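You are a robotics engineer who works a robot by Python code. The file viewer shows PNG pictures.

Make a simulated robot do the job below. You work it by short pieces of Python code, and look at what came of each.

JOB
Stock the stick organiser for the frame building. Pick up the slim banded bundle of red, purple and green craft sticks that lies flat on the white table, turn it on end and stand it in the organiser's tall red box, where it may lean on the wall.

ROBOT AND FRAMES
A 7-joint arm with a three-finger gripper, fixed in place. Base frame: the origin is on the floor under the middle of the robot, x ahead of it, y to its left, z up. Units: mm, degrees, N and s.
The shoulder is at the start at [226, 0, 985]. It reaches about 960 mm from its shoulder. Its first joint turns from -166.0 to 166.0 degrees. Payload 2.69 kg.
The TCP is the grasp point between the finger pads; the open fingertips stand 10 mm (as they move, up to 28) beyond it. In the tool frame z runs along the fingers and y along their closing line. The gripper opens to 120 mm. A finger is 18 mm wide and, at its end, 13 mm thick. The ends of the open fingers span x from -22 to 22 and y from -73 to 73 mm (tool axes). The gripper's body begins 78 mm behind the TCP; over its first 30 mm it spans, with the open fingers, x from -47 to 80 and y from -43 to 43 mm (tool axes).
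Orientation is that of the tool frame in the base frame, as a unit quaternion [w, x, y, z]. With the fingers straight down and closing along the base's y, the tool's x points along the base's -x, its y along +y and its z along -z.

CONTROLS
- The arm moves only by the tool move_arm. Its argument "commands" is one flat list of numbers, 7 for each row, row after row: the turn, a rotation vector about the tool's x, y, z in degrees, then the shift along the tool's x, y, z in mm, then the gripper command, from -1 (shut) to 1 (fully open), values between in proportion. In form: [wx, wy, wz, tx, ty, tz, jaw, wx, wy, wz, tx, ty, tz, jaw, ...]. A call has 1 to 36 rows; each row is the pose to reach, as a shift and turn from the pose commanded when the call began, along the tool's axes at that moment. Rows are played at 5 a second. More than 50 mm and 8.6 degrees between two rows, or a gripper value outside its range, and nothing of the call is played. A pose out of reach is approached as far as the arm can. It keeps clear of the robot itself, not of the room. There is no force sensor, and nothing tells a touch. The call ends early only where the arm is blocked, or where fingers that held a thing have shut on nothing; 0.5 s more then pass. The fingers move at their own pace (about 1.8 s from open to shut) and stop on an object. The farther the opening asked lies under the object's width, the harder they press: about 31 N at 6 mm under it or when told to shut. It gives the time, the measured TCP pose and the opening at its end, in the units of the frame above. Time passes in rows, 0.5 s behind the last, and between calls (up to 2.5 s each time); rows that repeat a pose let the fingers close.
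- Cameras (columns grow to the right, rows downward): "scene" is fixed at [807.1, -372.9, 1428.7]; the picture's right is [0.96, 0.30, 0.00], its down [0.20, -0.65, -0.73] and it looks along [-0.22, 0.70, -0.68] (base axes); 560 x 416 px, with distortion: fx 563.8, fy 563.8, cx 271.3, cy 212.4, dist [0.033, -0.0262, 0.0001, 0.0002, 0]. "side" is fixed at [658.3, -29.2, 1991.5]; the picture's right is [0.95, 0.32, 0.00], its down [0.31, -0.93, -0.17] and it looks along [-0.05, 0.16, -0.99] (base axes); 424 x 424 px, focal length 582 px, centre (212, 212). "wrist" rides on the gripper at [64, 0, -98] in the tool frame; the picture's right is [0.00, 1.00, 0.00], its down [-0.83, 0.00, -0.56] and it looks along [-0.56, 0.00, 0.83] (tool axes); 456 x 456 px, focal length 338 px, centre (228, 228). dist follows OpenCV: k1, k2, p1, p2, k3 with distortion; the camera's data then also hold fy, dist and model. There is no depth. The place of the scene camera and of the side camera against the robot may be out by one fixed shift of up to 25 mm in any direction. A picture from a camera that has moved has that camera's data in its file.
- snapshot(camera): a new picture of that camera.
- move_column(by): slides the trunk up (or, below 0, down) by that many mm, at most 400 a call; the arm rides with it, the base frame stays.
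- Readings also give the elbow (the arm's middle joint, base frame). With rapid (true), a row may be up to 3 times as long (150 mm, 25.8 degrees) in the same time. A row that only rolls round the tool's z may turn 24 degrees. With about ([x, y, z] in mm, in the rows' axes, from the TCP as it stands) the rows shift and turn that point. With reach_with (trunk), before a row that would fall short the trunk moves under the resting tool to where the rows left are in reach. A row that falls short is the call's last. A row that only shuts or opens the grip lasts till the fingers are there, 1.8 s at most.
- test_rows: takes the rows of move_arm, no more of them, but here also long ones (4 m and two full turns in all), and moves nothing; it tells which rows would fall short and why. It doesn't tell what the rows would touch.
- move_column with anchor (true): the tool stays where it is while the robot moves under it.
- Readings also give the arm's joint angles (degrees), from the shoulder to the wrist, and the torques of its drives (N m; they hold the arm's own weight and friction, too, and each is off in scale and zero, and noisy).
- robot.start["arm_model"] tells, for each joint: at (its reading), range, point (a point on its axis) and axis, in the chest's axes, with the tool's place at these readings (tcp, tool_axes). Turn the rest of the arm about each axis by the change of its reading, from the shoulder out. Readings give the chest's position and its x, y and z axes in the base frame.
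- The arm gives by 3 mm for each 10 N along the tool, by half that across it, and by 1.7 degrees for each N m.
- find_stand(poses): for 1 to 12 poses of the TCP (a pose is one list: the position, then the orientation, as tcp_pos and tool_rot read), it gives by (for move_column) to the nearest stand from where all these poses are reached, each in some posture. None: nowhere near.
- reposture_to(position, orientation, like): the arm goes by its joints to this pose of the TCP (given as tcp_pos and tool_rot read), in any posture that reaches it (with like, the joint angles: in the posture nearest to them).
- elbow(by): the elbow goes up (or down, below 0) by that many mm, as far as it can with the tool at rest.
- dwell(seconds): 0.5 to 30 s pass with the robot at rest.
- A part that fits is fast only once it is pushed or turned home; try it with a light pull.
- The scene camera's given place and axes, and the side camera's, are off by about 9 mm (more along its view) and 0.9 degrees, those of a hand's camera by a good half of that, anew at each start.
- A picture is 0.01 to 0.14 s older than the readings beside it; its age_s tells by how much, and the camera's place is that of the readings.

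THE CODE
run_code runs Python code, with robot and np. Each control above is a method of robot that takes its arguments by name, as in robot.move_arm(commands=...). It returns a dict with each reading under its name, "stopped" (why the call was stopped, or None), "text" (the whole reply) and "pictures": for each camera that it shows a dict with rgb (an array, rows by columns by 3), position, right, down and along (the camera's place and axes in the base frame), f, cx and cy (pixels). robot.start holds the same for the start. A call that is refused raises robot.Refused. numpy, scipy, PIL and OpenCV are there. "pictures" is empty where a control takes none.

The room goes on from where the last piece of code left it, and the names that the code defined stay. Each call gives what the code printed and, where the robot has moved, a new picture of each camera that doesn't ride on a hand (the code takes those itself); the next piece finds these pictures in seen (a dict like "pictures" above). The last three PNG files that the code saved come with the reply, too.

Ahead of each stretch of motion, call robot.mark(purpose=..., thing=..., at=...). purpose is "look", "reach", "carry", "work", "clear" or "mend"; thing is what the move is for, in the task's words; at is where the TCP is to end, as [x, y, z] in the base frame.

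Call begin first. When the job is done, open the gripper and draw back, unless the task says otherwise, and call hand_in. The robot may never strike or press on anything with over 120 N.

Request:
begin()

```text
The code runs in /workdir/runs/start0.
t: 0.0
tcp_pos: [496.9, -18.9, 1013.4]
tool_rot: [0.0, 0.0, 1.0, 0.0]
width: 119.8
joint angles: [-70.9, 112.5, 50.4, 128.0, -133.0, -103.2, -70.5]
joint torques: [-0.12, 11.1, -6.28, -6.2, 0.02, -0.04, 0.09]
elbow: [359.7, 299.5, 1144.3]
trunk travel left (down, up): [-562.0, 52.0]
chest position: [126.0, 0.3, 985.1]
chest axes: [[1.0, -0.0002, 0.0], [0.0002, 1.0, 0.0], [0.0, 0.0, 1.0]]
at 0 s; pictures: scene, side
```

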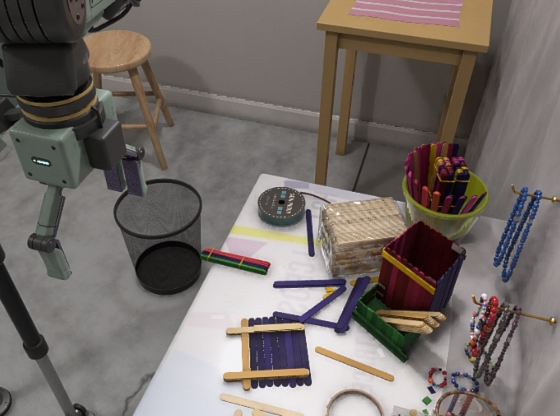

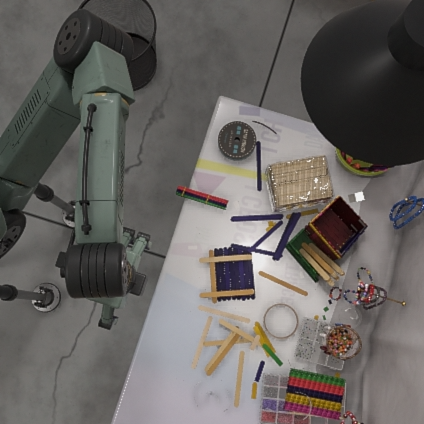

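```python
import cv2, pprint
from PIL import Image
s=robot.start
print(s.keys())
pprint.pprint(s['arm_model'])
for k,v in s['pictures'].items():
    print(k,{a:b for a,b in v.items() if a!='rgb'})
def crop(img,x0,y0,x1,y1,sc,name):
    c=img[y0:y1,x0:x1]
    c=cv2.resize(c,None,fx=sc,fy=sc,interpolation=cv2.INTER_CUBIC)
    Image.fromarray(c).save(name)
sc=s['pictures']['scene']; sd=s['pictures']['side']
crop(sc['rgb'],180,180,500,400,4,'a.png')
crop(sd['rgb'],160,130,400,320,5,'b.png')
w=robot.snapshot(camera='wrist')
print(w['text'])
w0=w['pictures']['wrist']
crop(w0['rgb'],0,0,456,456,2,'c.png')
```

```text
dict_keys(['stopped', 'text', 't', 'tcp_pos', 'tool_rot', 'width', 'joint angles', 'joint torques', 'elbow', 'trunk travel left (down, up)', 'chest position', 'chest axes', 'pictures', 'arm_model'])
{'at': [-70.87, 112.49, 50.38, 127.97, -133.02, -103.23, -70.49],
 'axis': [[0.0, 0.0, -1.0],
          [0.9448, -0.3277, 0.0],
          [0.3027, 0.8729, 0.3826],
          [0.699, 0.0695, -0.7117],
          [0.3245, -0.9177, 0.2291],
          [-0.9428, -0.3334, 0.0],
          [0.0001, -0.0002, -1.0]],
 'point': [[100.0, 0.0, 100.0],
           [100.0, 0.0, 0.0],
           [132.7, 94.3, 41.3],
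           [231.8, 297.2, 158.5],
           [291.7, 205.3, 208.3],
           [371.1, -19.4, 264.4],
           [371.2, -19.4, 194.4]],
 'range': [[-164.0, 164.0],
           [-66.0, 124.0],
           [-147.0, 147.0],
           [2.0, 147.0],
           [-164.0, 164.0],
           [-115.0, 115.0],
           [-172.0, 172.0]],
 'slides': [False, False, False, False, False, False, False],
 'tcp': [371.2, -19.4, 29.0],
 'tool_axes': [[-1.0, 0.0006, -0.0001],
               [0.0006, 1.0, -0.0002],
               [0.0001, -0.0002, -1.0]]}
scene {'position': array([ 807.1, -372.9, 1428.7]), 'right': array([0.9551, 0.2964, 0.    ]), 'down': array([ 0.2027, -0.6532, -0.7296]), 'along': array([-0.2163,  0.6968, -0.6839]), 'f': 563.8, 'cx': 271.3, 'cy': 212.4, 'fy': 563.8, 'dist': array([ 0.033 , -0.0262,  0.0001,  0.0002,  0.    ]), 'model': 'radial', 'age_s': 0.05}
wrist {'position': array([ 433.8,  -19.3, 1110.6]), 'right': array([-2.4e-03,  1.0e+00, -6.0e-04]), 'down': array([0.8309, 0.0024, 0.5565]), 'along': array([ 5.565e-01,  8.000e-04, -8.309e-01]), 'f': 338.3, 'cx': 228.0, 'cy': 228.0, 'age_s': 0.044}
side {'position': array([ 658.3,  -29.2, 1991.5]), 'right': array([0.9483, 0.3174, 0.    ]), 'down': array([ 0.3127, -0.9344, -0.1707]), 'along': array([-0.0542,  0.1619, -0.9853]), 'f': 582.5, 'cx': 212.0, 'cy': 212.0, 'age_s': 0.023}
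taken
at 0 s; pictures: a.png, b.png, c.png
```

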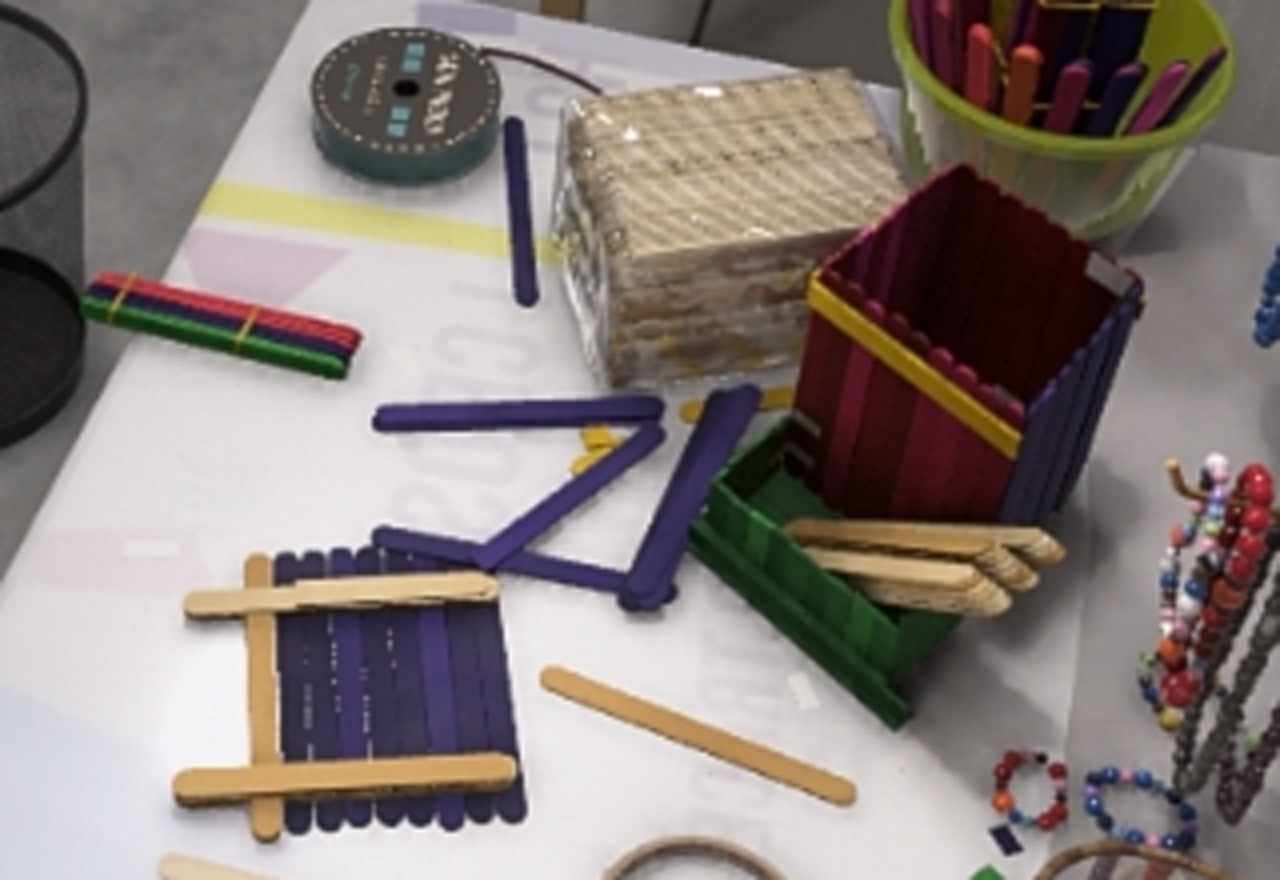

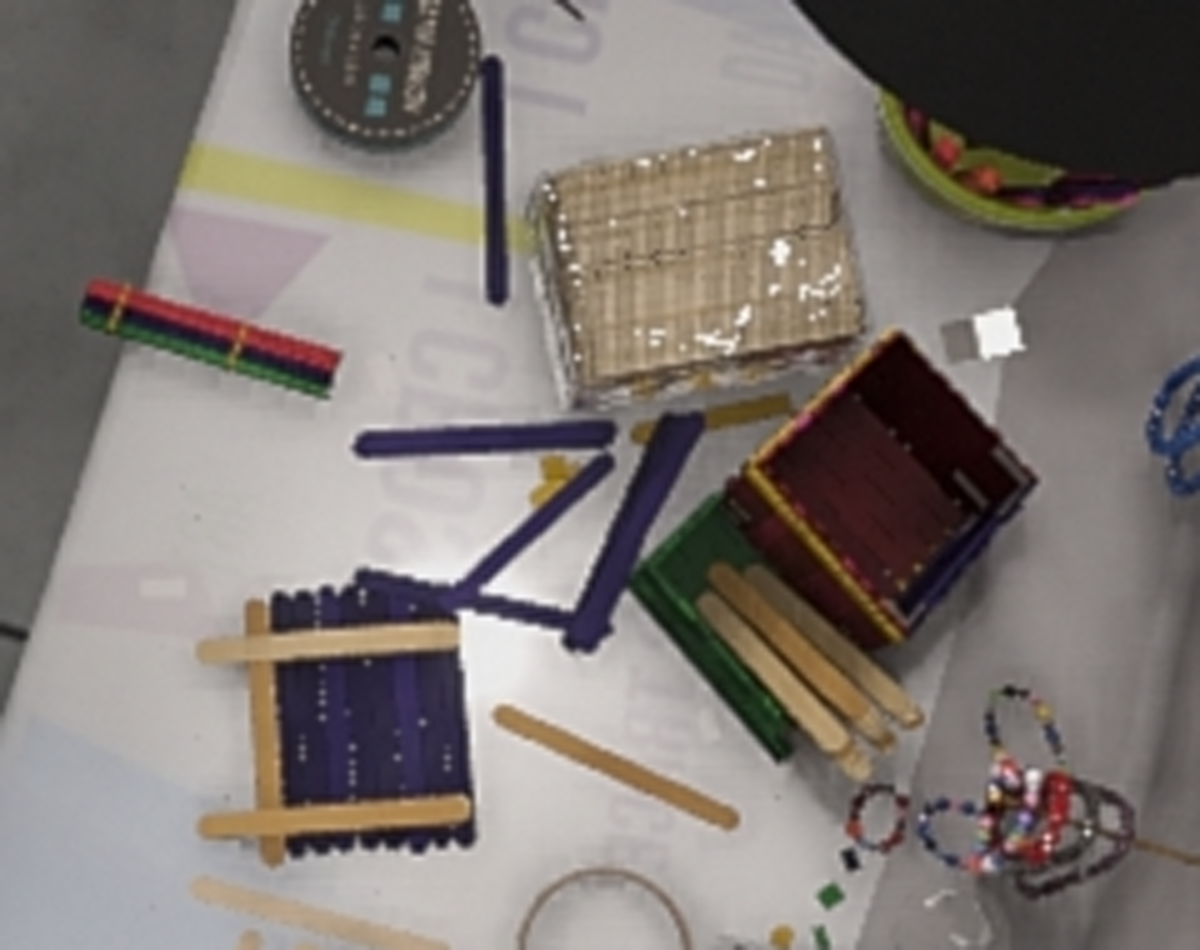

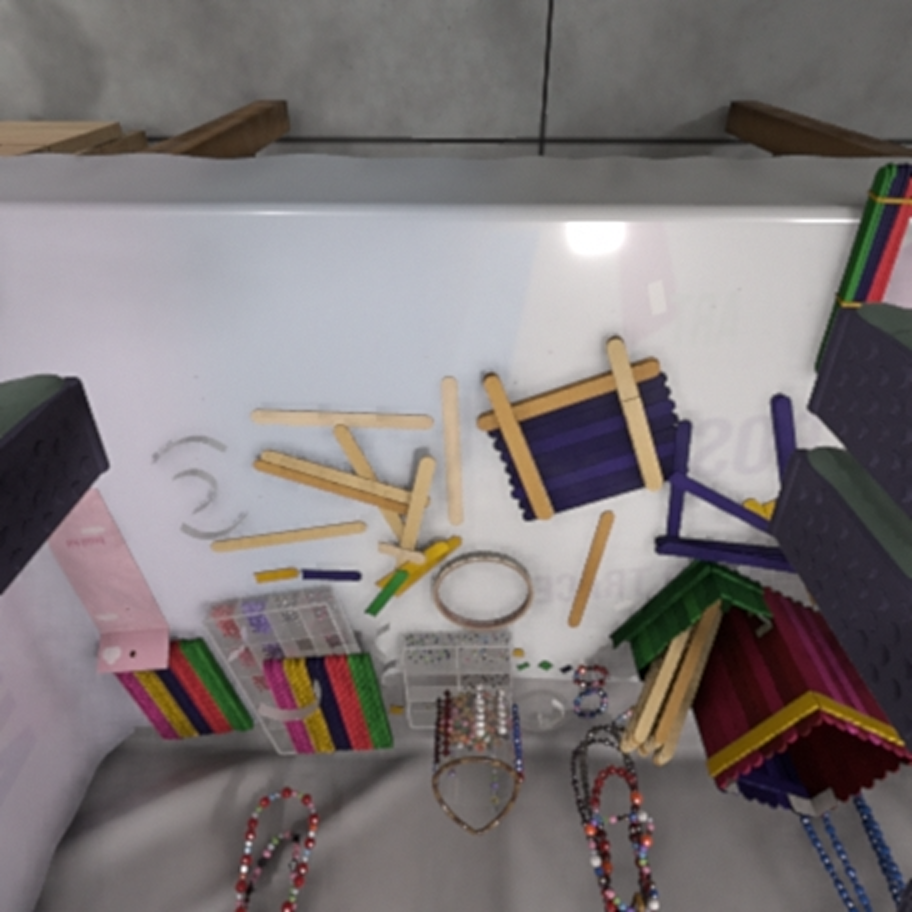

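```python
from scipy.spatial.transform import Rotation as R
from scipy.optimize import least_squares
np.set_printoptions(precision=1,suppress=True)
def ray(c,u,v):
    if 'dist' in c and c['dist'] is not None:
        K=np.array([[c['f'],0,c['cx']],[0,c.get('fy',c['f']),c['cy']],[0,0,1]])
        x,y=cv2.undistortPoints(np.array([[[u,v]]],float),K,np.array(c['dist']))[0,0]
    else:
        x,y=(u-c['cx'])/c['f'],(v-c['cy'])/c['f']
    d=c['right']*x+c['down']*y+c['along']
    return np.array(c['position'],float),d/np.linalg.norm(d)
def proj(c,P):
    d=np.asarray(P,float)-c['position']
    z=d@c['along']; x=d@c['right']/z; y=d@c['down']/z
    if 'dist' in c:
        k1,k2,p1,p2,k3=c['dist']; r2=x*x+y*y
        k=1+k1*r2+k2*r2*r2
        x,y=x*k+2*p1*x*y+p2*(r2+2*x*x), y*k+p1*(r2+2*y*y)+2*p2*x*y
    return np.array([c['cx']+c['f']*x,c['cy']+c['f']*y]).T
def tri(obs):
    A=np.zeros((3,3));b=np.zeros(3)
    for c,uv in obs:
        o,d=ray(c,*uv);M=np.eye(3)-np.outer(d,d);A+=M;b+=M@o
    P=np.linalg.solve(A,b)
    return P,[np.round(proj(c,P)-np.array(uv),1) for c,uv in obs]
def onz(c,uv,z):
    o,d=ray(c,*uv);return o+d*(z-o[2])/d[2]
A=lambda x,y:(180+(x+.5)/4-.5,180+(y+.5)/4-.5)
B=lambda x,y:(160+(x+.5)/5-.5,130+(y+.5)/5-.5)
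C=lambda x,y:((x+.5)/2-.5,(y+.5)/2-.5)
pts={
'stickA':(A(548,676),B(500,712),C(608,515)),
'stickB':(A(850,797),B(734,821),C(575,622)),
'frame1':(A(190,604),B(202,652),C(615,341)),
'frame2':(A(180,787),B(204,826),C(491,378)),
'frame3':(A(511,768),B(465,808),C(542,514)),
'frame4':(A(494,585),B(455,634),C(653,485)),
'purp1':(A(379,418),B(360,445),C(782,399)),
'boxFL':(A(815,275),B(750,467),C(817,698)),
'boxFR':(A(1020,440),B(900,637),C(712,770)),
'bundleNear':(A(90,300),B(84,312),C(884,167)),
'bundleFar':(A(345,365),B(331,391),None),
'boxBL':(A(963,165),B(897,330),None),
'boxBR':(A(1142,280),B(1036,481),None),
'spool':(A(406,88),B(385,44),None),
'pst1':(A(513,120),B(491,60),None),
'pst2':(A(526,301),B(497,299),None),
'greenFR':(A(900,722),B(783,756),C(614,636)),
}
for k,(a,b,c) in pts.items():
    obs=[(sc,a),(sd,b)]
    print(k,*tri(obs))
    if c: print('    3:',*tri(obs+[(w0,c)]))
```

```text
stickA [730.6  87.1 725.2] [array([-1.6,  0. ]), array([1.1, 0. ])]
    3: [731.6  85.5 734.8] [array([-0.9, -2.7]), array([1.7, 0.6]), array([-2. , -1.9])]
stickB [841.7  74.8 719.5] [array([-2. , -0.1]), array([1.2, 0.2])]
    3: [841.4  72.6 732.8] [array([-1. , -3.9]), array([1.8, 0.9]), array([-2.2, -2.3])]
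frame1 [599.9  69.9 737.4] [array([-1.4,  0.1]), array([ 0.9, -0.1])]
    3: [599.9  71.8 737.5] [array([-0.9, -0.9]), array([ 1.2, -0.9]), array([-2.9, -0.6])]
frame2 [623.7  -0.5 737.3] [array([-0.8,  0.1]), array([ 0.5, -0.1])]
    3: [624.1   0.3 738.3] [array([-0.3, -0.7]), array([ 0.8, -0.4]), array([-1.5, -0.7])]
frame3 [728.2  42.5 732.7] [array([-1.5,  0. ]), array([1., 0.])]
    3: [728.9  40.7 739.3] [array([-1.2, -1.3]), array([1.2, 0.8]), array([-0.1, -1. ])]
frame4 [702.3 112.4 734.9] [array([-2.2,  0.1]), array([1.5, 0. ])]
    3: [703.  111.8 739.9] [array([-1.8, -1.6]), array([1.9, 0.1]), array([-1.7, -1.2])]
purp1 [637.5 178.8 730.9] [array([-2.1,  0.1]), array([ 1.5, -0.1])]
    3: [638.1 179.4 736.8] [array([-1.6, -2.5]), array([ 2. , -0.7]), array([-4.6, -1.4])]
boxFL [791.6 201.7 839.5] [array([-3.2, -0. ]), array([2.2, 0.3])]
    3: [791.3 202.  843.2] [array([-3.1, -1.9]), array([ 2.4, -0.2]), array([-3.1, -1.3])]
boxFR [869.5 156.7 828.8] [array([-3.3, -0.1]), array([2.2, 0.4])]
    3: [868.5 153.5 841.2] [array([-2.6, -4.4]), array([2.6, 1.2]), array([-2.9, -3.1])]
bundleNear [505.6 196.  739.4] [array([-3. ,  0.2]), array([ 2.2, -0.3])]
    3: [504.4 197.9 738.3] [array([-3.1, -0.3]), array([ 2. , -1.1]), array([-3.1,  1.2])]
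bundleFar [617.9 196.5 736.7] [array([-2. ,  0.1]), array([ 1.4, -0.1])]
boxBL [833.6 274.2 839.4] [array([-4.4, -0. ]), array([3.2, 0.5])]
boxBR [901.8 231.7 841.6] [array([-3.7, -0.1]), array([2.4, 0.5])]
spool [594.6 351.4 747.6] [array([-3.3,  0.1]), array([ 2.7, -0. ])]
pst1 [641.4 365.  728.7] [array([-3.4,  0.1]), array([2.8, 0. ])]
pst2 [675.8 261.4 726. ] [array([-2.7,  0.1]), array([2., 0.])]
greenFR [853.8 108.  722.2] [array([-2.3, -0.1]), array([1.4, 0.2])]
    3: [853.3 104.9 736.5] [array([-1.3, -4. ]), array([2. , 1.2]), array([-2.1, -2.3])]
at 0 s; pictures: none, as the robot has not moved
```

```python
def avg(cam,n=6):
    ps=[robot.snapshot(camera=cam)['pictures'][cam] for i in range(n)]
    c=dict(ps[0]); c['rgb']=np.mean([p['rgb'].astype(float) for p in ps],0).round().astype(np.uint8)
    return c
sc=avg('scene');sd=avg('side');w0=avg('wrist')
def cropa(img,x0,y0,x1,y1,s,g=1.0):
    c=img[y0:y1,x0:x1]
    c=cv2.resize(c,None,fx=s,fy=s,interpolation=cv2.INTER_CUBIC)
    return (255*(c/255.)**g).astype(np.uint8)
a=cropa(sc['rgb'],190,235,290,285,12,.8); b=cropa(sd['rgb'],165,175,240,220,16,.8)
Image.fromarray(np.vstack([a,b])).save('a.png')
Image.fromarray(cropa(sc['rgb'],0,80,180,300,5,.7)).save('b.png')
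Image.fromarray(cropa(w0['rgb'],336,60,456,300,5,.7)).save('c.png')
print({a:b for a,b in w0.items() if a!='rgb'})
```

```text
{'position': array([ 433.8,  -19.3, 1110.6]), 'right': array([-0.,  1., -0.]), 'down': array([0.8, 0. , 0.6]), 'along': array([ 0.6,  0. , -0.8]), 'f': 338.3, 'cx': 228.0, 'cy': 228.0, 'age_s': 0.044}
at 0 s; pictures: a.png, b.png, c.png
```

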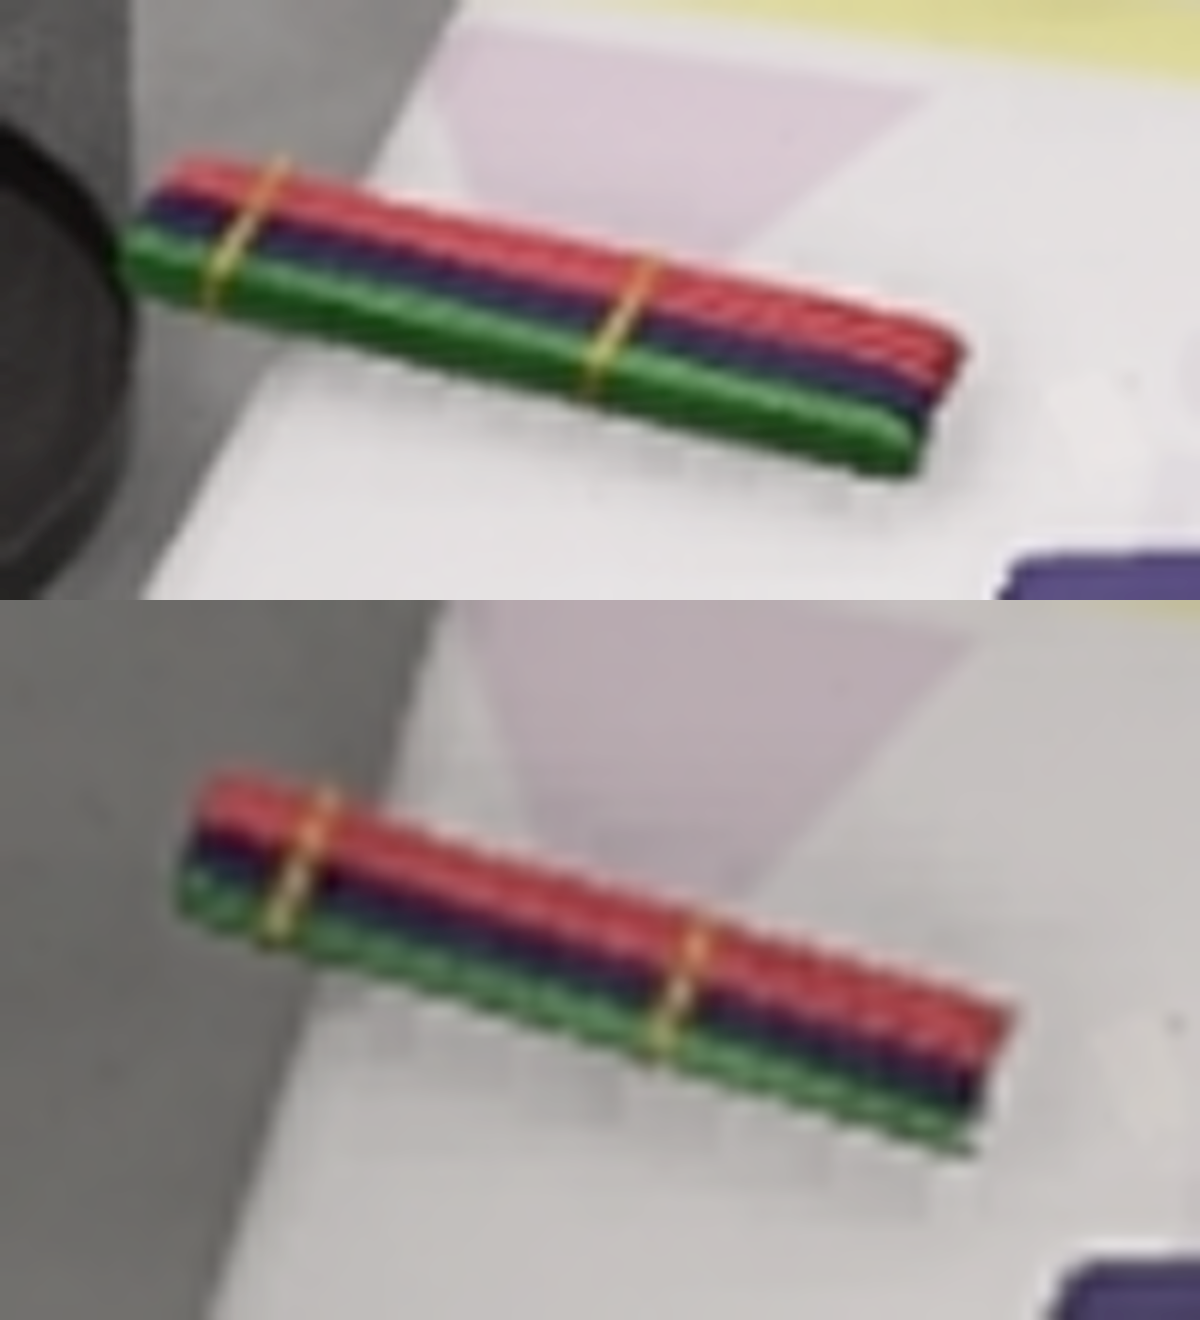

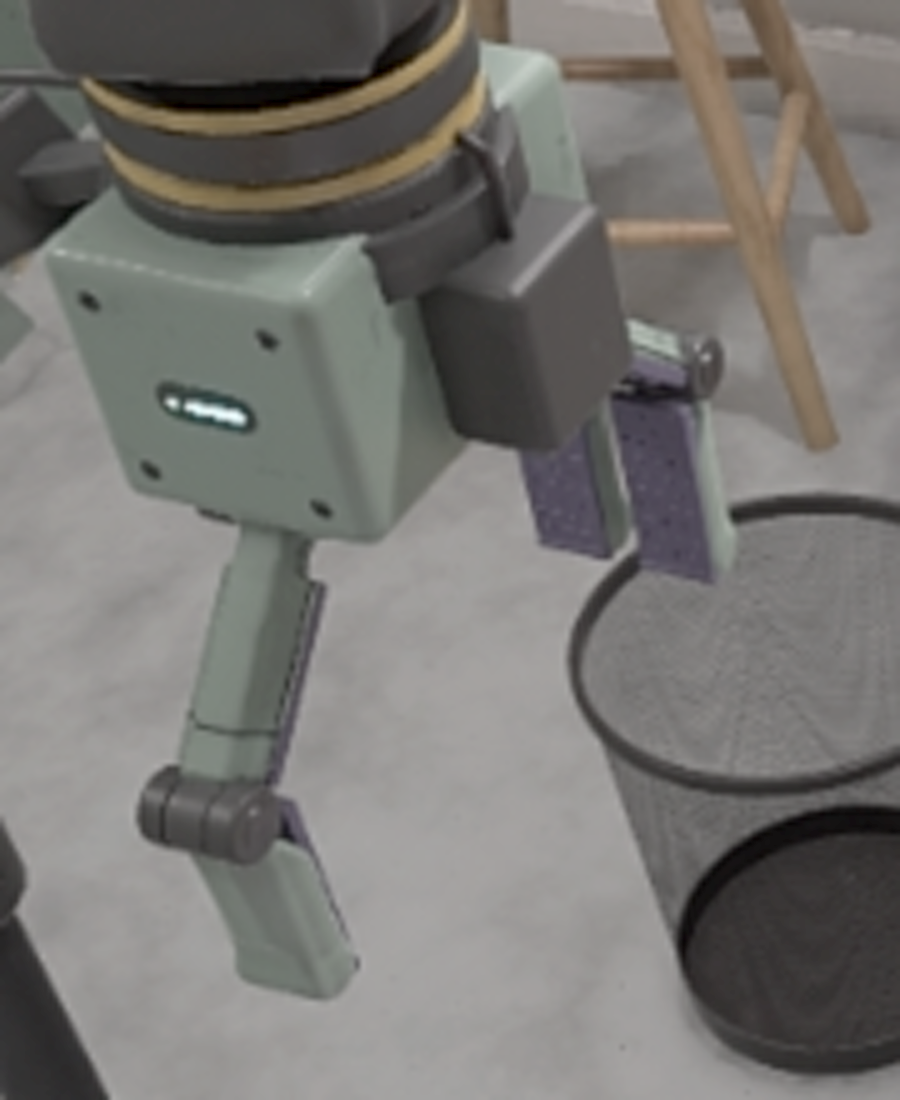

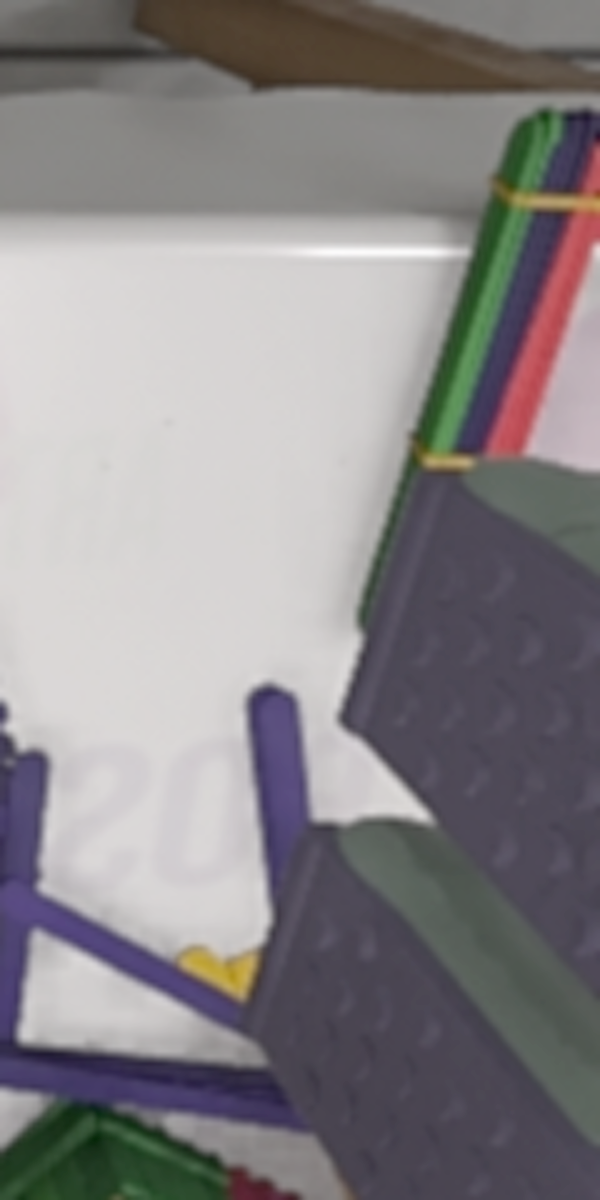

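```python
def quat2R(q): return R.from_quat([q[1],q[2],q[3],q[0]]).as_matrix()
def R2quat(M):
    q=R.from_matrix(M).as_quat(); return [q[3],q[0],q[1],q[2]]
print(w.keys(), w['text'])
# tool pose from wrist cam nominal
ang=np.arctan2(0.56,0.83)
def camR(c): 
    M=np.array([c['right'],c['down'],c['along']]).T
    U,_,V=np.linalg.svd(M); return U@V
np.set_printoptions(precision=4,suppress=True)
print(camR(w0), s['tool_rot'], s['tcp_pos'])
print(quat2R(s['tool_rot']).T@camR(w0), quat2R(s['tool_rot']).T@(w0['position']-s['tcp_pos']))
np.set_printoptions(precision=1,suppress=True)
T0=(np.array(s['tcp_pos']),quat2R(s['tool_rot']))
tips=np.array([[22,60,10],[4,60,10],[-4,60,10],[-22,60,10],[9,-60,10],[-9,-60,10]],float)
Pw=tips@T0[1].T+T0[0]
print((proj(w0,Pw)-[336,60]+.5)*5); print((proj(w0,Pw)+.5)*2); print((proj(sc,Pw)-[0,80]+.5)*5); print(proj(sd,Pw))
Image.fromarray(cropa(w0['rgb'],0,150,280,430,4,.8)).save('a.png')
Image.fromarray(cropa(sd['rgb'],80,210,370,424,4,.8)).save('b.png')
Image.fromarray(cropa(w0['rgb'],280,260,456,456,6,.7)).save('c.png')
```

```text
dict_keys(['stopped', 'text', 'taken', 'pictures']) taken
[[-0.0024  0.8309  0.5565]
 [ 1.      0.0024  0.0008]
 [-0.0006  0.5565 -0.8309]] [0.0, 0.0, 1.0, 0.0] [496.9, -18.9, 1013.4]
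[[ 0.0024 -0.8309 -0.5565]
 [ 1.      0.0024  0.0008]
 [ 0.0006 -0.5565  0.8309]] [ 63.1  -0.4 -97.2]
[[  374.2   459.4]
 [  298.8   698.2]
 [  269.1   792.2]
 [  209.4   981.3]
 [-1384.7   631.7]
 [-1319.5   843.9]]
[[821.7 303.8]
 [791.5 399.3]
 [779.6 436.9]
 [755.7 512.5]
 [118.1 372.7]
 [144.2 457.6]]
[[514.5 545.3]
 [584.8 560.6]
 [616.3 567.4]
 [687.7 582.9]
 [267.5 933. ]
 [347.2 953.2]]
[[123.2 238.7]
 [133.2 242. ]
 [137.6 243.5]
 [147.5 246.9]
 [106.  308.7]
 [116.1 312.2]]
at 0 s; pictures: a.png, b.png, c.png
```

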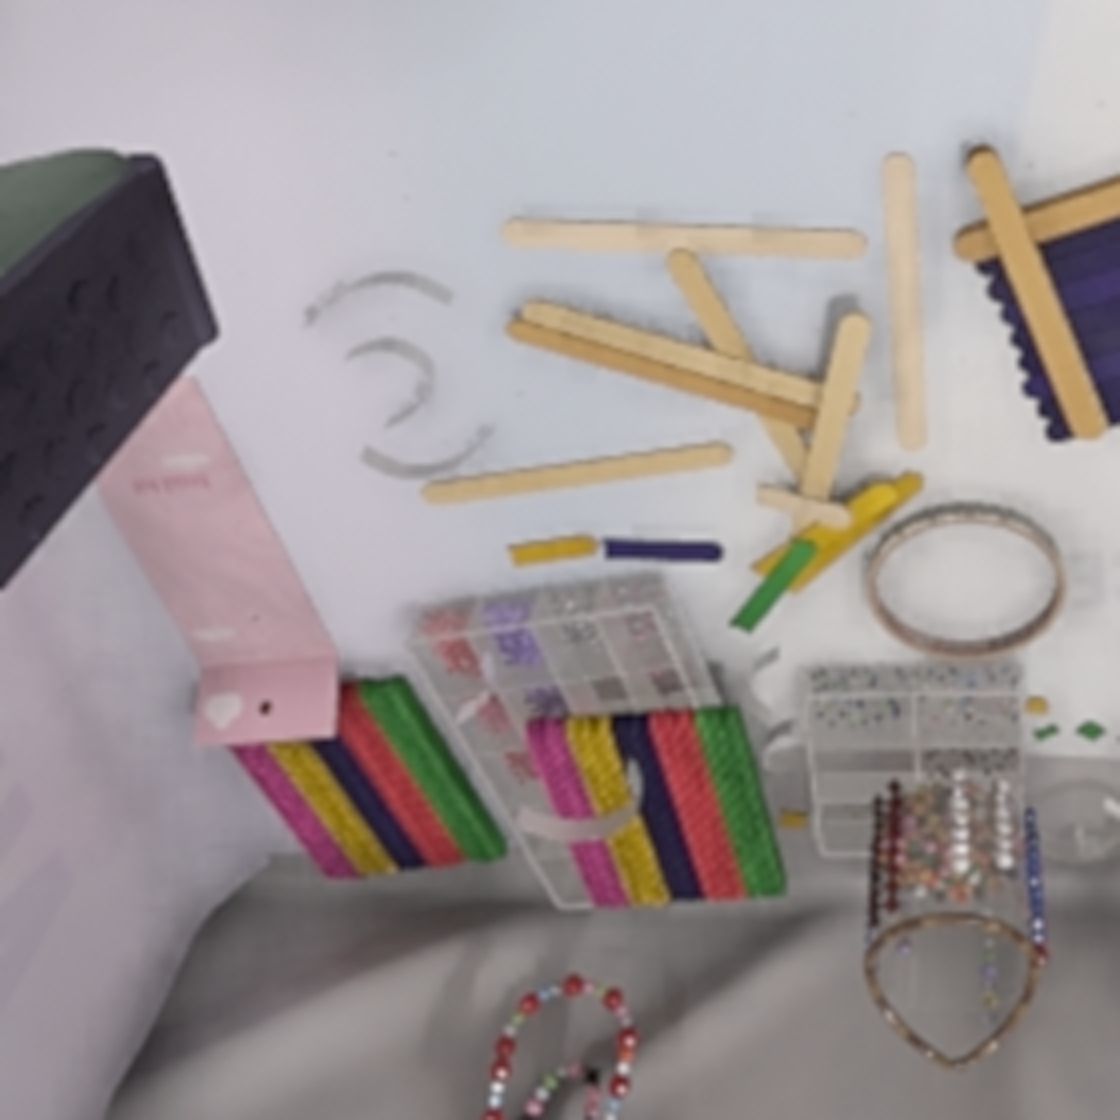

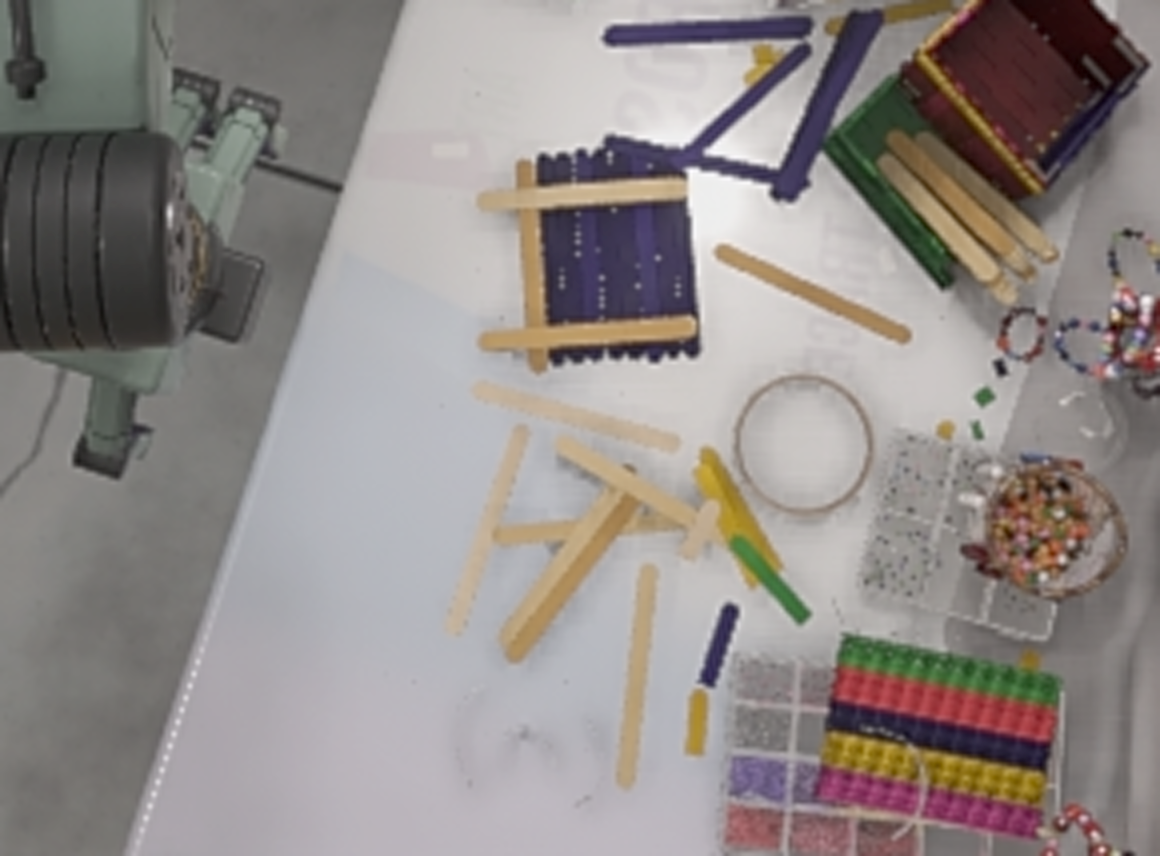

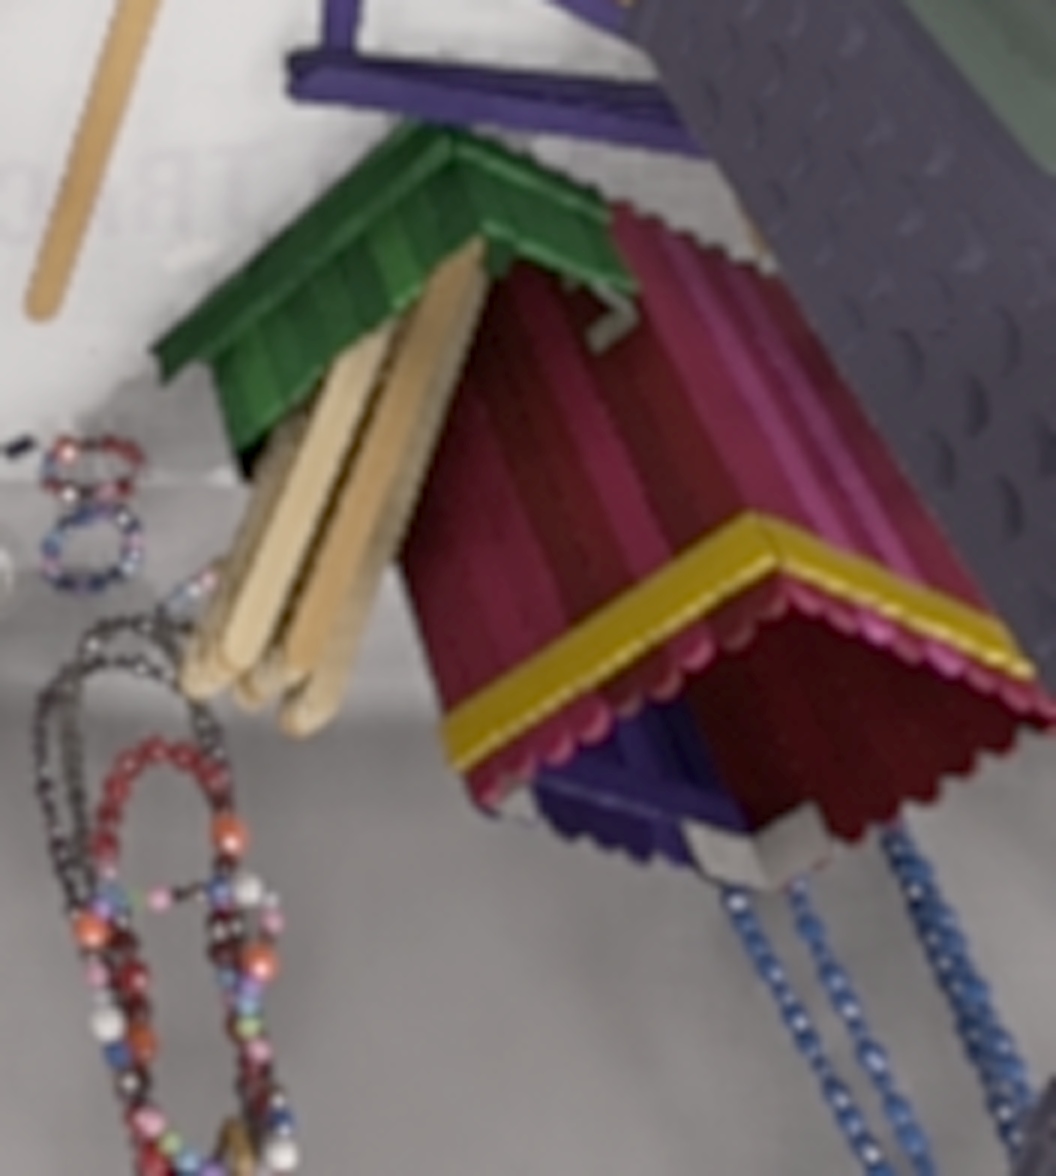

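```python
def K(x0,y0,s_): return lambda x,y:(x0+(x+.5)/s_-.5,y0+(y+.5)/s_-.5)
Wa=K(0,150,4);Sb=K(80,210,4);Wc=K(280,260,6);Wf=K(336,60,5);Sf=K(0,80,5);Ba=K(190,235,12);Bb=lambda x,y:K(165,175,16)(x,y-600)
Rtc=np.array([[0,-0.8309,-0.5565],[1,0,0],[0,-0.5565,0.8309]]); U,_,V=np.linalg.svd(Rtc);Rtc=U@V
ptc=np.array([63.6,0,-97.6])
views={'sc':sc,'sd':sd,'w0':w0}
def toolpose(c):
    Rt=camR(c)@Rtc.T; return c['position']-Rt@ptc,Rt
obs={}
for k,(a,b,c) in pts.items():
    if k in('boxFL','boxFR','bundleNear','bundleFar','greenFR'): continue
    obs[k]={'sc':a,'sd':b}
    if c: obs[k]['w0']=c
obs['boxBR']['w0']=Wc(768,888)
obs['yFL']={'sc':A(812,276),'sd':B(748,467),'w0':Wc(777,565)}
obs['yFR']={'sc':A(1022,436),'sd':B(901,640),'w0':Wc(455,770)}
obs['greenFR']={'sc':A(898,724),'sd':B(781,758),'w0':Wc(154,352)}
obs['s1']={'sd':Sb(478,388),'w0':Wa(898,158)}
obs['s2']={'sd':Sb(677,443),'w0':Wa(913,445)}
obs['s3']={'sd':Sb(522,428),'w0':Wa(862,243)}
obs['s4']={'sd':Sb(454,631),'w0':Wa(506,231)}
obs['s5']={'sd':Sb(649,567),'w0':Wa(729,453)}
obs['s6']={'sd':Sb(625,784),'w0':Wa(426,493)}
obs['gd']={'sd':Sb(984,397),'w0':Wa(1090,730),'sc':A(987,877)}
obs['yd']={'sd':Sb(945,429),'w0':Wa(1037,705)}
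obs['wl']={'sd':Sb(450,150),'w0':C(657,297),'sc':A(150,548)}
obs['band1g']={'sc':Ba(218,270),'sd':Bb(277,928),'w0':Wf(513,201)}
obs['band2g']={'sc':Ba(598,360),'sd':Bb(661,1045),'w0':Wf(428,460)}
obs['band1r']={'sc':Ba(284,163),'sd':Bb(329,793)}
obs['band2r']={'sc':Ba(654,260),'sd':Bb(706,917)}
obs['tri']={'sc':Ba(932,92),'sd':Bb(978,637)}
flat=['s1','s2','s3','s4','s5','s6','stickA','stickB','pst1','pst2']  # 1.5 above
flat0=['wl','tri','gd','yd']
# tool-fixed known points: (view, toolpose view, point, uv)
known=[('w0','w0',tips[0],Wf(420,470)),('w0','w0',tips[1],Wf(340,718)),('w0','w0',tips[2],Wf(308,825)),('w0','w0',tips[3],Wf(243,1025)),
('w0','w0',tips[4],Wa(160,158)),('w0','w0',tips[5],Wa(218,335)),
('sc','w0',tips[0],Sf(541,545)),('sc','w0',tips[1],Sf(609,558)),('sc','w0',tips[2],Sf(643,567)),('sc','w0',tips[3],Sf(716,582)),('sc','w0',tips[5],Sf(359,965))]
def adj(c,p,kind):
    c2=dict(c);M=camR(c)
    c2['position']=c['position']+M@p[:3]
    M2=M@R.from_rotvec(np.radians(p[3:6])).as_matrix()
    c2['right'],c2['down'],c2['along']=M2.T
    return c2
def cam(name,x=None,c=None):
    x=X if x is None else x
    c=views[name] if c is None else c
    if name.startswith('sc'): c2=adj(c,x[0:6],0); c2['position']=c2['position']+x[18:21]
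    elif name.startswith('sd'): c2=adj(c,x[6:12],0); c2['position']=c2['position']+x[18:21]
    else: c2=adj(c,x[12:18],1)
    return c2
def BA(verbose=True):
    global X,P3,COV
    names=list(obs)
    x0=np.zeros(24+3*len(names)); x0[21]=735
    for i,k in enumerate(names): x0[24+3*i:27+3*i]=tri([(views[v],uv) for v,uv in obs[k].items()])[0]
    def res(x):
        cs={v:cam(v,x) for v in views}; r=[]
        for i,k in enumerate(names):
            P=x[24+3*i:27+3*i]
            for v,uv in obs[k].items(): r+=list((proj(cs[v],P)-uv)/(0.5 if v[0]=='s' else 0.8))
            if k in flat: r.append((P[2]-x[21]-1.5)/1.)
            if k in flat0: r.append((P[2]-x[21])/.7)
        for v,tv,p,uv in known:
            t,Rt=toolpose(views[tv]); p=p+np.array([0,np.sign(p[1])*x[22],x[23]])
            r+=list((proj(cs[v],t+Rt@p)-uv)/1.0)
        r+=list(x[0:3]/[5,5,8])+list(x[3:6]/.55)+list(x[6:9]/[5,5,8])+list(x[9:12]/.55)+list(x[12:15]/[3,3,5])+list(x[15:18]/.33)+list(x[18:21]/10)+[x[22]/.7,x[23]/1.]
        return np.array(r)
    o=least_squares(res,x0,loss='soft_l1',f_scale=1.5); X=o.x
    COV=np.linalg.inv(o.jac.T@o.jac); sdv=np.sqrt(np.diag(COV))
    P3={k:X[24+3*i:27+3*i] for i,k in enumerate(names)}
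    np.set_printoptions(precision=2)
    print('cost',o.cost,len(o.fun)-len(X)); print(X[:6],X[6:12],X[12:18],X[18:24],sdv[12:24],sep='\n')
    np.set_printoptions(precision=1)
    if verbose:
        for i,k in enumerate(names): print(k,P3[k],sdv[24+3*i:27+3*i],[ (v,np.round(proj(cam(v),P3[k])-uv,1)) for v,uv in obs[k].items()])
BA()
```

```text
cost 23.81414793500717 94
[-1.68  1.19  4.24  0.35 -0.21 -0.6 ]
[ 0.68 -1.21 -0.69 -0.15  0.14  0.83]
[ 1.79 -0.87  7.87  0.47 -0.1  -0.35]
[ -5.94   4.7   -6.32 736.13   0.88  -0.3 ]
[0.64 0.8  1.22 0.28 0.24 0.13 5.19 5.39 6.43 3.62 0.49 1.01]
stickA [724.4  86.  737.7] [2.4 1.9 3.7] [('sc', array([ 0.2, -0.2])), ('sd', array([-0. ,  0.2])), ('w0', array([-0. , -0.4]))]
stickB [832.5  72.6 736.6] [3.3 2.  3.8] [('sc', array([-0. , -0.4])), ('sd', array([-0., -0.])), ('w0', array([-1.4,  0.7]))]
frame1 [595.   72.2 742.1] [1.6 1.7 3.5] [('sc', array([ 0.1, -0. ])), ('sd', array([-0.1, -0.2])), ('w0', array([-0.3,  0. ]))]
frame2 [618.6   2.  743.3] [1.7 1.4 3.4] [('sc', array([ 0.1, -0. ])), ('sd', array([-0.1,  0. ])), ('w0', array([-0.1, -0. ]))]
frame3 [721.7  42.6 743. ] [2.4 1.8 3.7] [('sc', array([-0.3,  0.3])), ('sd', array([-0. ,  0.1])), ('w0', array([1.8, 0.7]))]
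frame4 [696.4 112.1 743.4] [2.3 2.1 3.7] [('sc', array([-0.4,  0.4])), ('sd', array([ 0.2, -0. ])), ('w0', array([1. , 0.6]))]
purp1 [632.8 178.6 739.3] [1.9 2.5 3.8] [('sc', array([ 0.2, -0.4])), ('sd', array([-0.1, -0.1])), ('w0', array([-0.9, -0.4]))]
boxBL [825.8 269.9 849.3] [3.3 3.3 3.4] [('sc', array([-0.4,  0. ])), ('sd', array([0.7, 0.1]))]
boxBR [891.7 227.3 852.8] [3.8 2.9 3.1] [('sc', array([0.1, 0. ])), ('sd', array([-0.2, -0.2])), ('w0', array([-0.3,  0.1]))]
spool [590.7 349.1 754.7] [1.9 4.2 4.4] [('sc', array([-0.,  0.])), ('sd', array([ 0.1, -0. ]))]
pst1 [637.1 361.7 737.7] [2.2 4.1 3.8] [('sc', array([-0.1,  0.1])), ('sd', array([ 0.1, -0. ]))]
pst2 [670.8 258.1 737.3] [2.2 3.2 3.7] [('sc', array([ 0.1, -0.3])), ('sd', array([-0.1,  0.3]))]
yFL [783.3 199.1 847.5] [2.8 2.5 2.8] [('sc', array([ 0. , -0.1])), ('sd', array([-0. , -0.1])), ('w0', array([-0.2, -0. ]))]
yFR [860.3 152.2 844.1] [3.4 2.3 3. ] [('sc', array([-0.1, -0.1])), ('sd', array([ 0.1, -0.1])), ('w0', array([-0.5, -0.1]))]
greenFR [843.9 103.7 739.3] [3.4 2.2 4. ] [('sc', array([ 0.1, -0.1])), ('sd', array([-0. ,  0.2])), ('w0', array([ 0. , -0.2]))]
s1 [623.  -22.6 737.4] [1.9 1.4 3.7] [('sd', array([-0.4,  0.1])), ('w0', array([0.3, 0.5]))]
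s2 [732.4 -17.7 737.7] [2.7 1.6 3.7] [('sd', array([0. , 0.1])), ('w0', array([ 0.1, -0.1]))]
s3 [652.1 -34.6 737.6] [2.1 1.4 3.7] [('sd', array([ 0. , -0.2])), ('w0', array([-0.3,  0.1]))]
s4 [ 649.4 -145.   737.4] [2.2 1.8 3.7] [('sd', array([-0.3,  0.1])), ('w0', array([0.3, 0.4]))]
s5 [737.  -82.4 737.6] [2.7 1.7 3.7] [('sd', array([ 0.1, -0.2])), ('w0', array([-0.5,  0.1]))]
s6 [ 757.1 -190.8  737.5] [3.  2.2 3.7] [('sd', array([-0.2,  0. ])), ('w0', array([0.2, 0.3]))]
gd [879.8  55.9 736.7] [3.8 2.1 3.7] [('sd', array([ 0. , -0.6])), ('w0', array([ 0.5, -0.4])), ('sc', array([0. , 0.7]))]
yd [865.4  32.5 736.3] [3.7 1.9 3.7] [('sd', array([ 0.2, -0. ])), ('w0', array([-0.1, -0.5]))]
wl [570.4  94.  736.4] [1.5 1.8 3.6] [('sd', array([ 0. , -0.2])), ('w0', array([ 0.2, -0.3])), ('sc', array([0.1, 0.3]))]
band1g [515.2 193.  746.4] [1.4 2.8 3.9] [('sc', array([ 0.2, -0.1])), ('sd', array([0.1, 0.4])), ('w0', array([ 0.2, -0.4]))]
band2g [569.5 193.3 746.7] [1.5 2.7 3.8] [('sc', array([ 0.2, -0.1])), ('sd', array([-0. ,  0.5])), ('w0', array([ 0.3, -0.3]))]
band1r [515.8 213.9 746.3] [1.6 3.  4.2] [('sc', array([-0.1,  0. ])), ('sd', array([ 0.1, -0. ]))]
band2r [569.8 213.2 745.6] [1.7 3.  4.2] [('sc', array([-0.,  0.])), ('sd', array([ 0.1, -0. ]))]
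tri [592.8 263.7 736.1] [1.9 3.2 3.7] [('sc', array([-0., -0.])), ('sd', array([0., 0.]))]
at 0 s; pictures: none, as the robot has not moved
```

```python
cs,cd,cw=cam('sc'),cam('sd'),cam('w0'); zt=X[21]
print('ends side',[onz(cd,Bb(*p),zt+5) for p in [(172,900),(207,775),(1022,1008),(975,1155)]])
print('ends scene',[onz(cs,Ba(*p),zt+5) for p in [(120,262),(922,455),(968,350)]])
print('edge side',[onz(cd,Bb(*p),zt-1) for p in [(445,602),(383,775),(312,965),(215,1318)]])
print('edge scene',[onz(cs,Ba(*p),zt-1) for p in [(462,2),(372,168),(272,370),(143,598)]])
print('edge wrist',[onz(cw,Wf(*p),zt-1) for p in [(100,212),(400,215),(400,250)]], [onz(cw,C(*p),zt-1) for p in [(50,202),(450,203)]])
print('box rim wrist',[onz(cw,Wc(*p),850) for p in [(785,605),(485,808),(768,888),(1056,720)]])
print('peg tip',tri([(cs,A(1173,464)),(cd,(372,291))]))
print('peg base',tri([(cs,(553,320)),(cd,(404,304))]))
Image.fromarray(cropa(sc['rgb'],340,200,490,370,7,.6)).save('a.png')
Image.fromarray(cropa(sd['rgb'],280,180,380,290,10,.6)).save('b.png')
Image.fromarray(np.hstack([cropa(sc['rgb'],280,0,560,416,2,.7),cropa(sd['rgb'],212,0,424,416,2,.7)])).save('c.png')
am=s['arm_model']; q0=np.array(am['at']); AX=np.array(am['axis']);AX/=np.linalg.norm(AX,axis=1)[:,None]; PT=np.array(am['point']); RG=np.array(am['range'])
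def fk(q,chest):
    M=np.eye(3);t=np.zeros(3);js=[]
    for i in range(7):
        js.append(M@PT[i]+t+chest)
        Ri=R.from_rotvec(AX[i]*np.radians(q[i]-q0[i])).as_matrix()
        t=t+M@(PT[i]-Ri@PT[i]);M=M@Ri
    return M@np.array(am['tcp'])+t+chest,M@np.array(am['tool_axes']).T,js
chest0=np.array(s['chest position'])
print(fk(q0,chest0))
```

```text
ends side [array([499.3, 194.2, 741.1]), array([498.4, 212.2, 741.1]), array([614.2, 215. , 741.1]), array([614.2, 193.7, 741.1])]
ends scene [array([499.6, 194.3, 741.1]), array([613.9, 195.2, 741.1]), array([613.9, 214.8, 741.1])]
edge side [array([521.3, 246.4, 735.1]), array([520.7, 220.6, 735.1]), array([519.7, 192.4, 735.1]), array([522.3, 142. , 735.1])]
edge scene [array([523.3, 260.8, 735.1]), array([523.2, 226.5, 735.1]), array([524.2, 187.4, 735.1]), array([523.3, 145.4, 735.1])]
edge wrist [array([520.9, 114.4, 735.1]), array([521. , 177.1, 735.1]), array([528.1, 179.3, 735.1])] [array([ 522.3, -232.1,  735.1]), array([521.2, -22.4, 735.1])]
box rim wrist [array([792.7, 202.8, 850. ]), array([865.3, 158.8, 850. ]), array([896.5, 230.3, 850. ]), array([830.8, 271.4, 850. ])]
peg tip (array([907.9,  99.4, 909.8]), [array([11.7,  0.3]), array([-6.9, -1.5])])
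peg base (array([984.6,  96.7, 900.3]), [array([0.8, 0.1]), array([-0.4, -0.1])])
(array([ 497.2,  -19.1, 1014.1]), array([[-1.,  0.,  0.],
       [ 0.,  1., -0.],
       [-0., -0., -1.]]), [array([ 226. ,    0.3, 1085.1]), array([226. ,   0.3, 985.1]), array([ 258.7,   94.6, 1026.4]), array([ 357.8,  297.5, 1143.6]), array([ 417.7,  205.6, 1193.4]), array([ 497.1,  -19.1, 1249.5]), array([ 497.2,  -19.1, 1179.5])])
at 0 s; pictures: a.png, b.png, c.png
```

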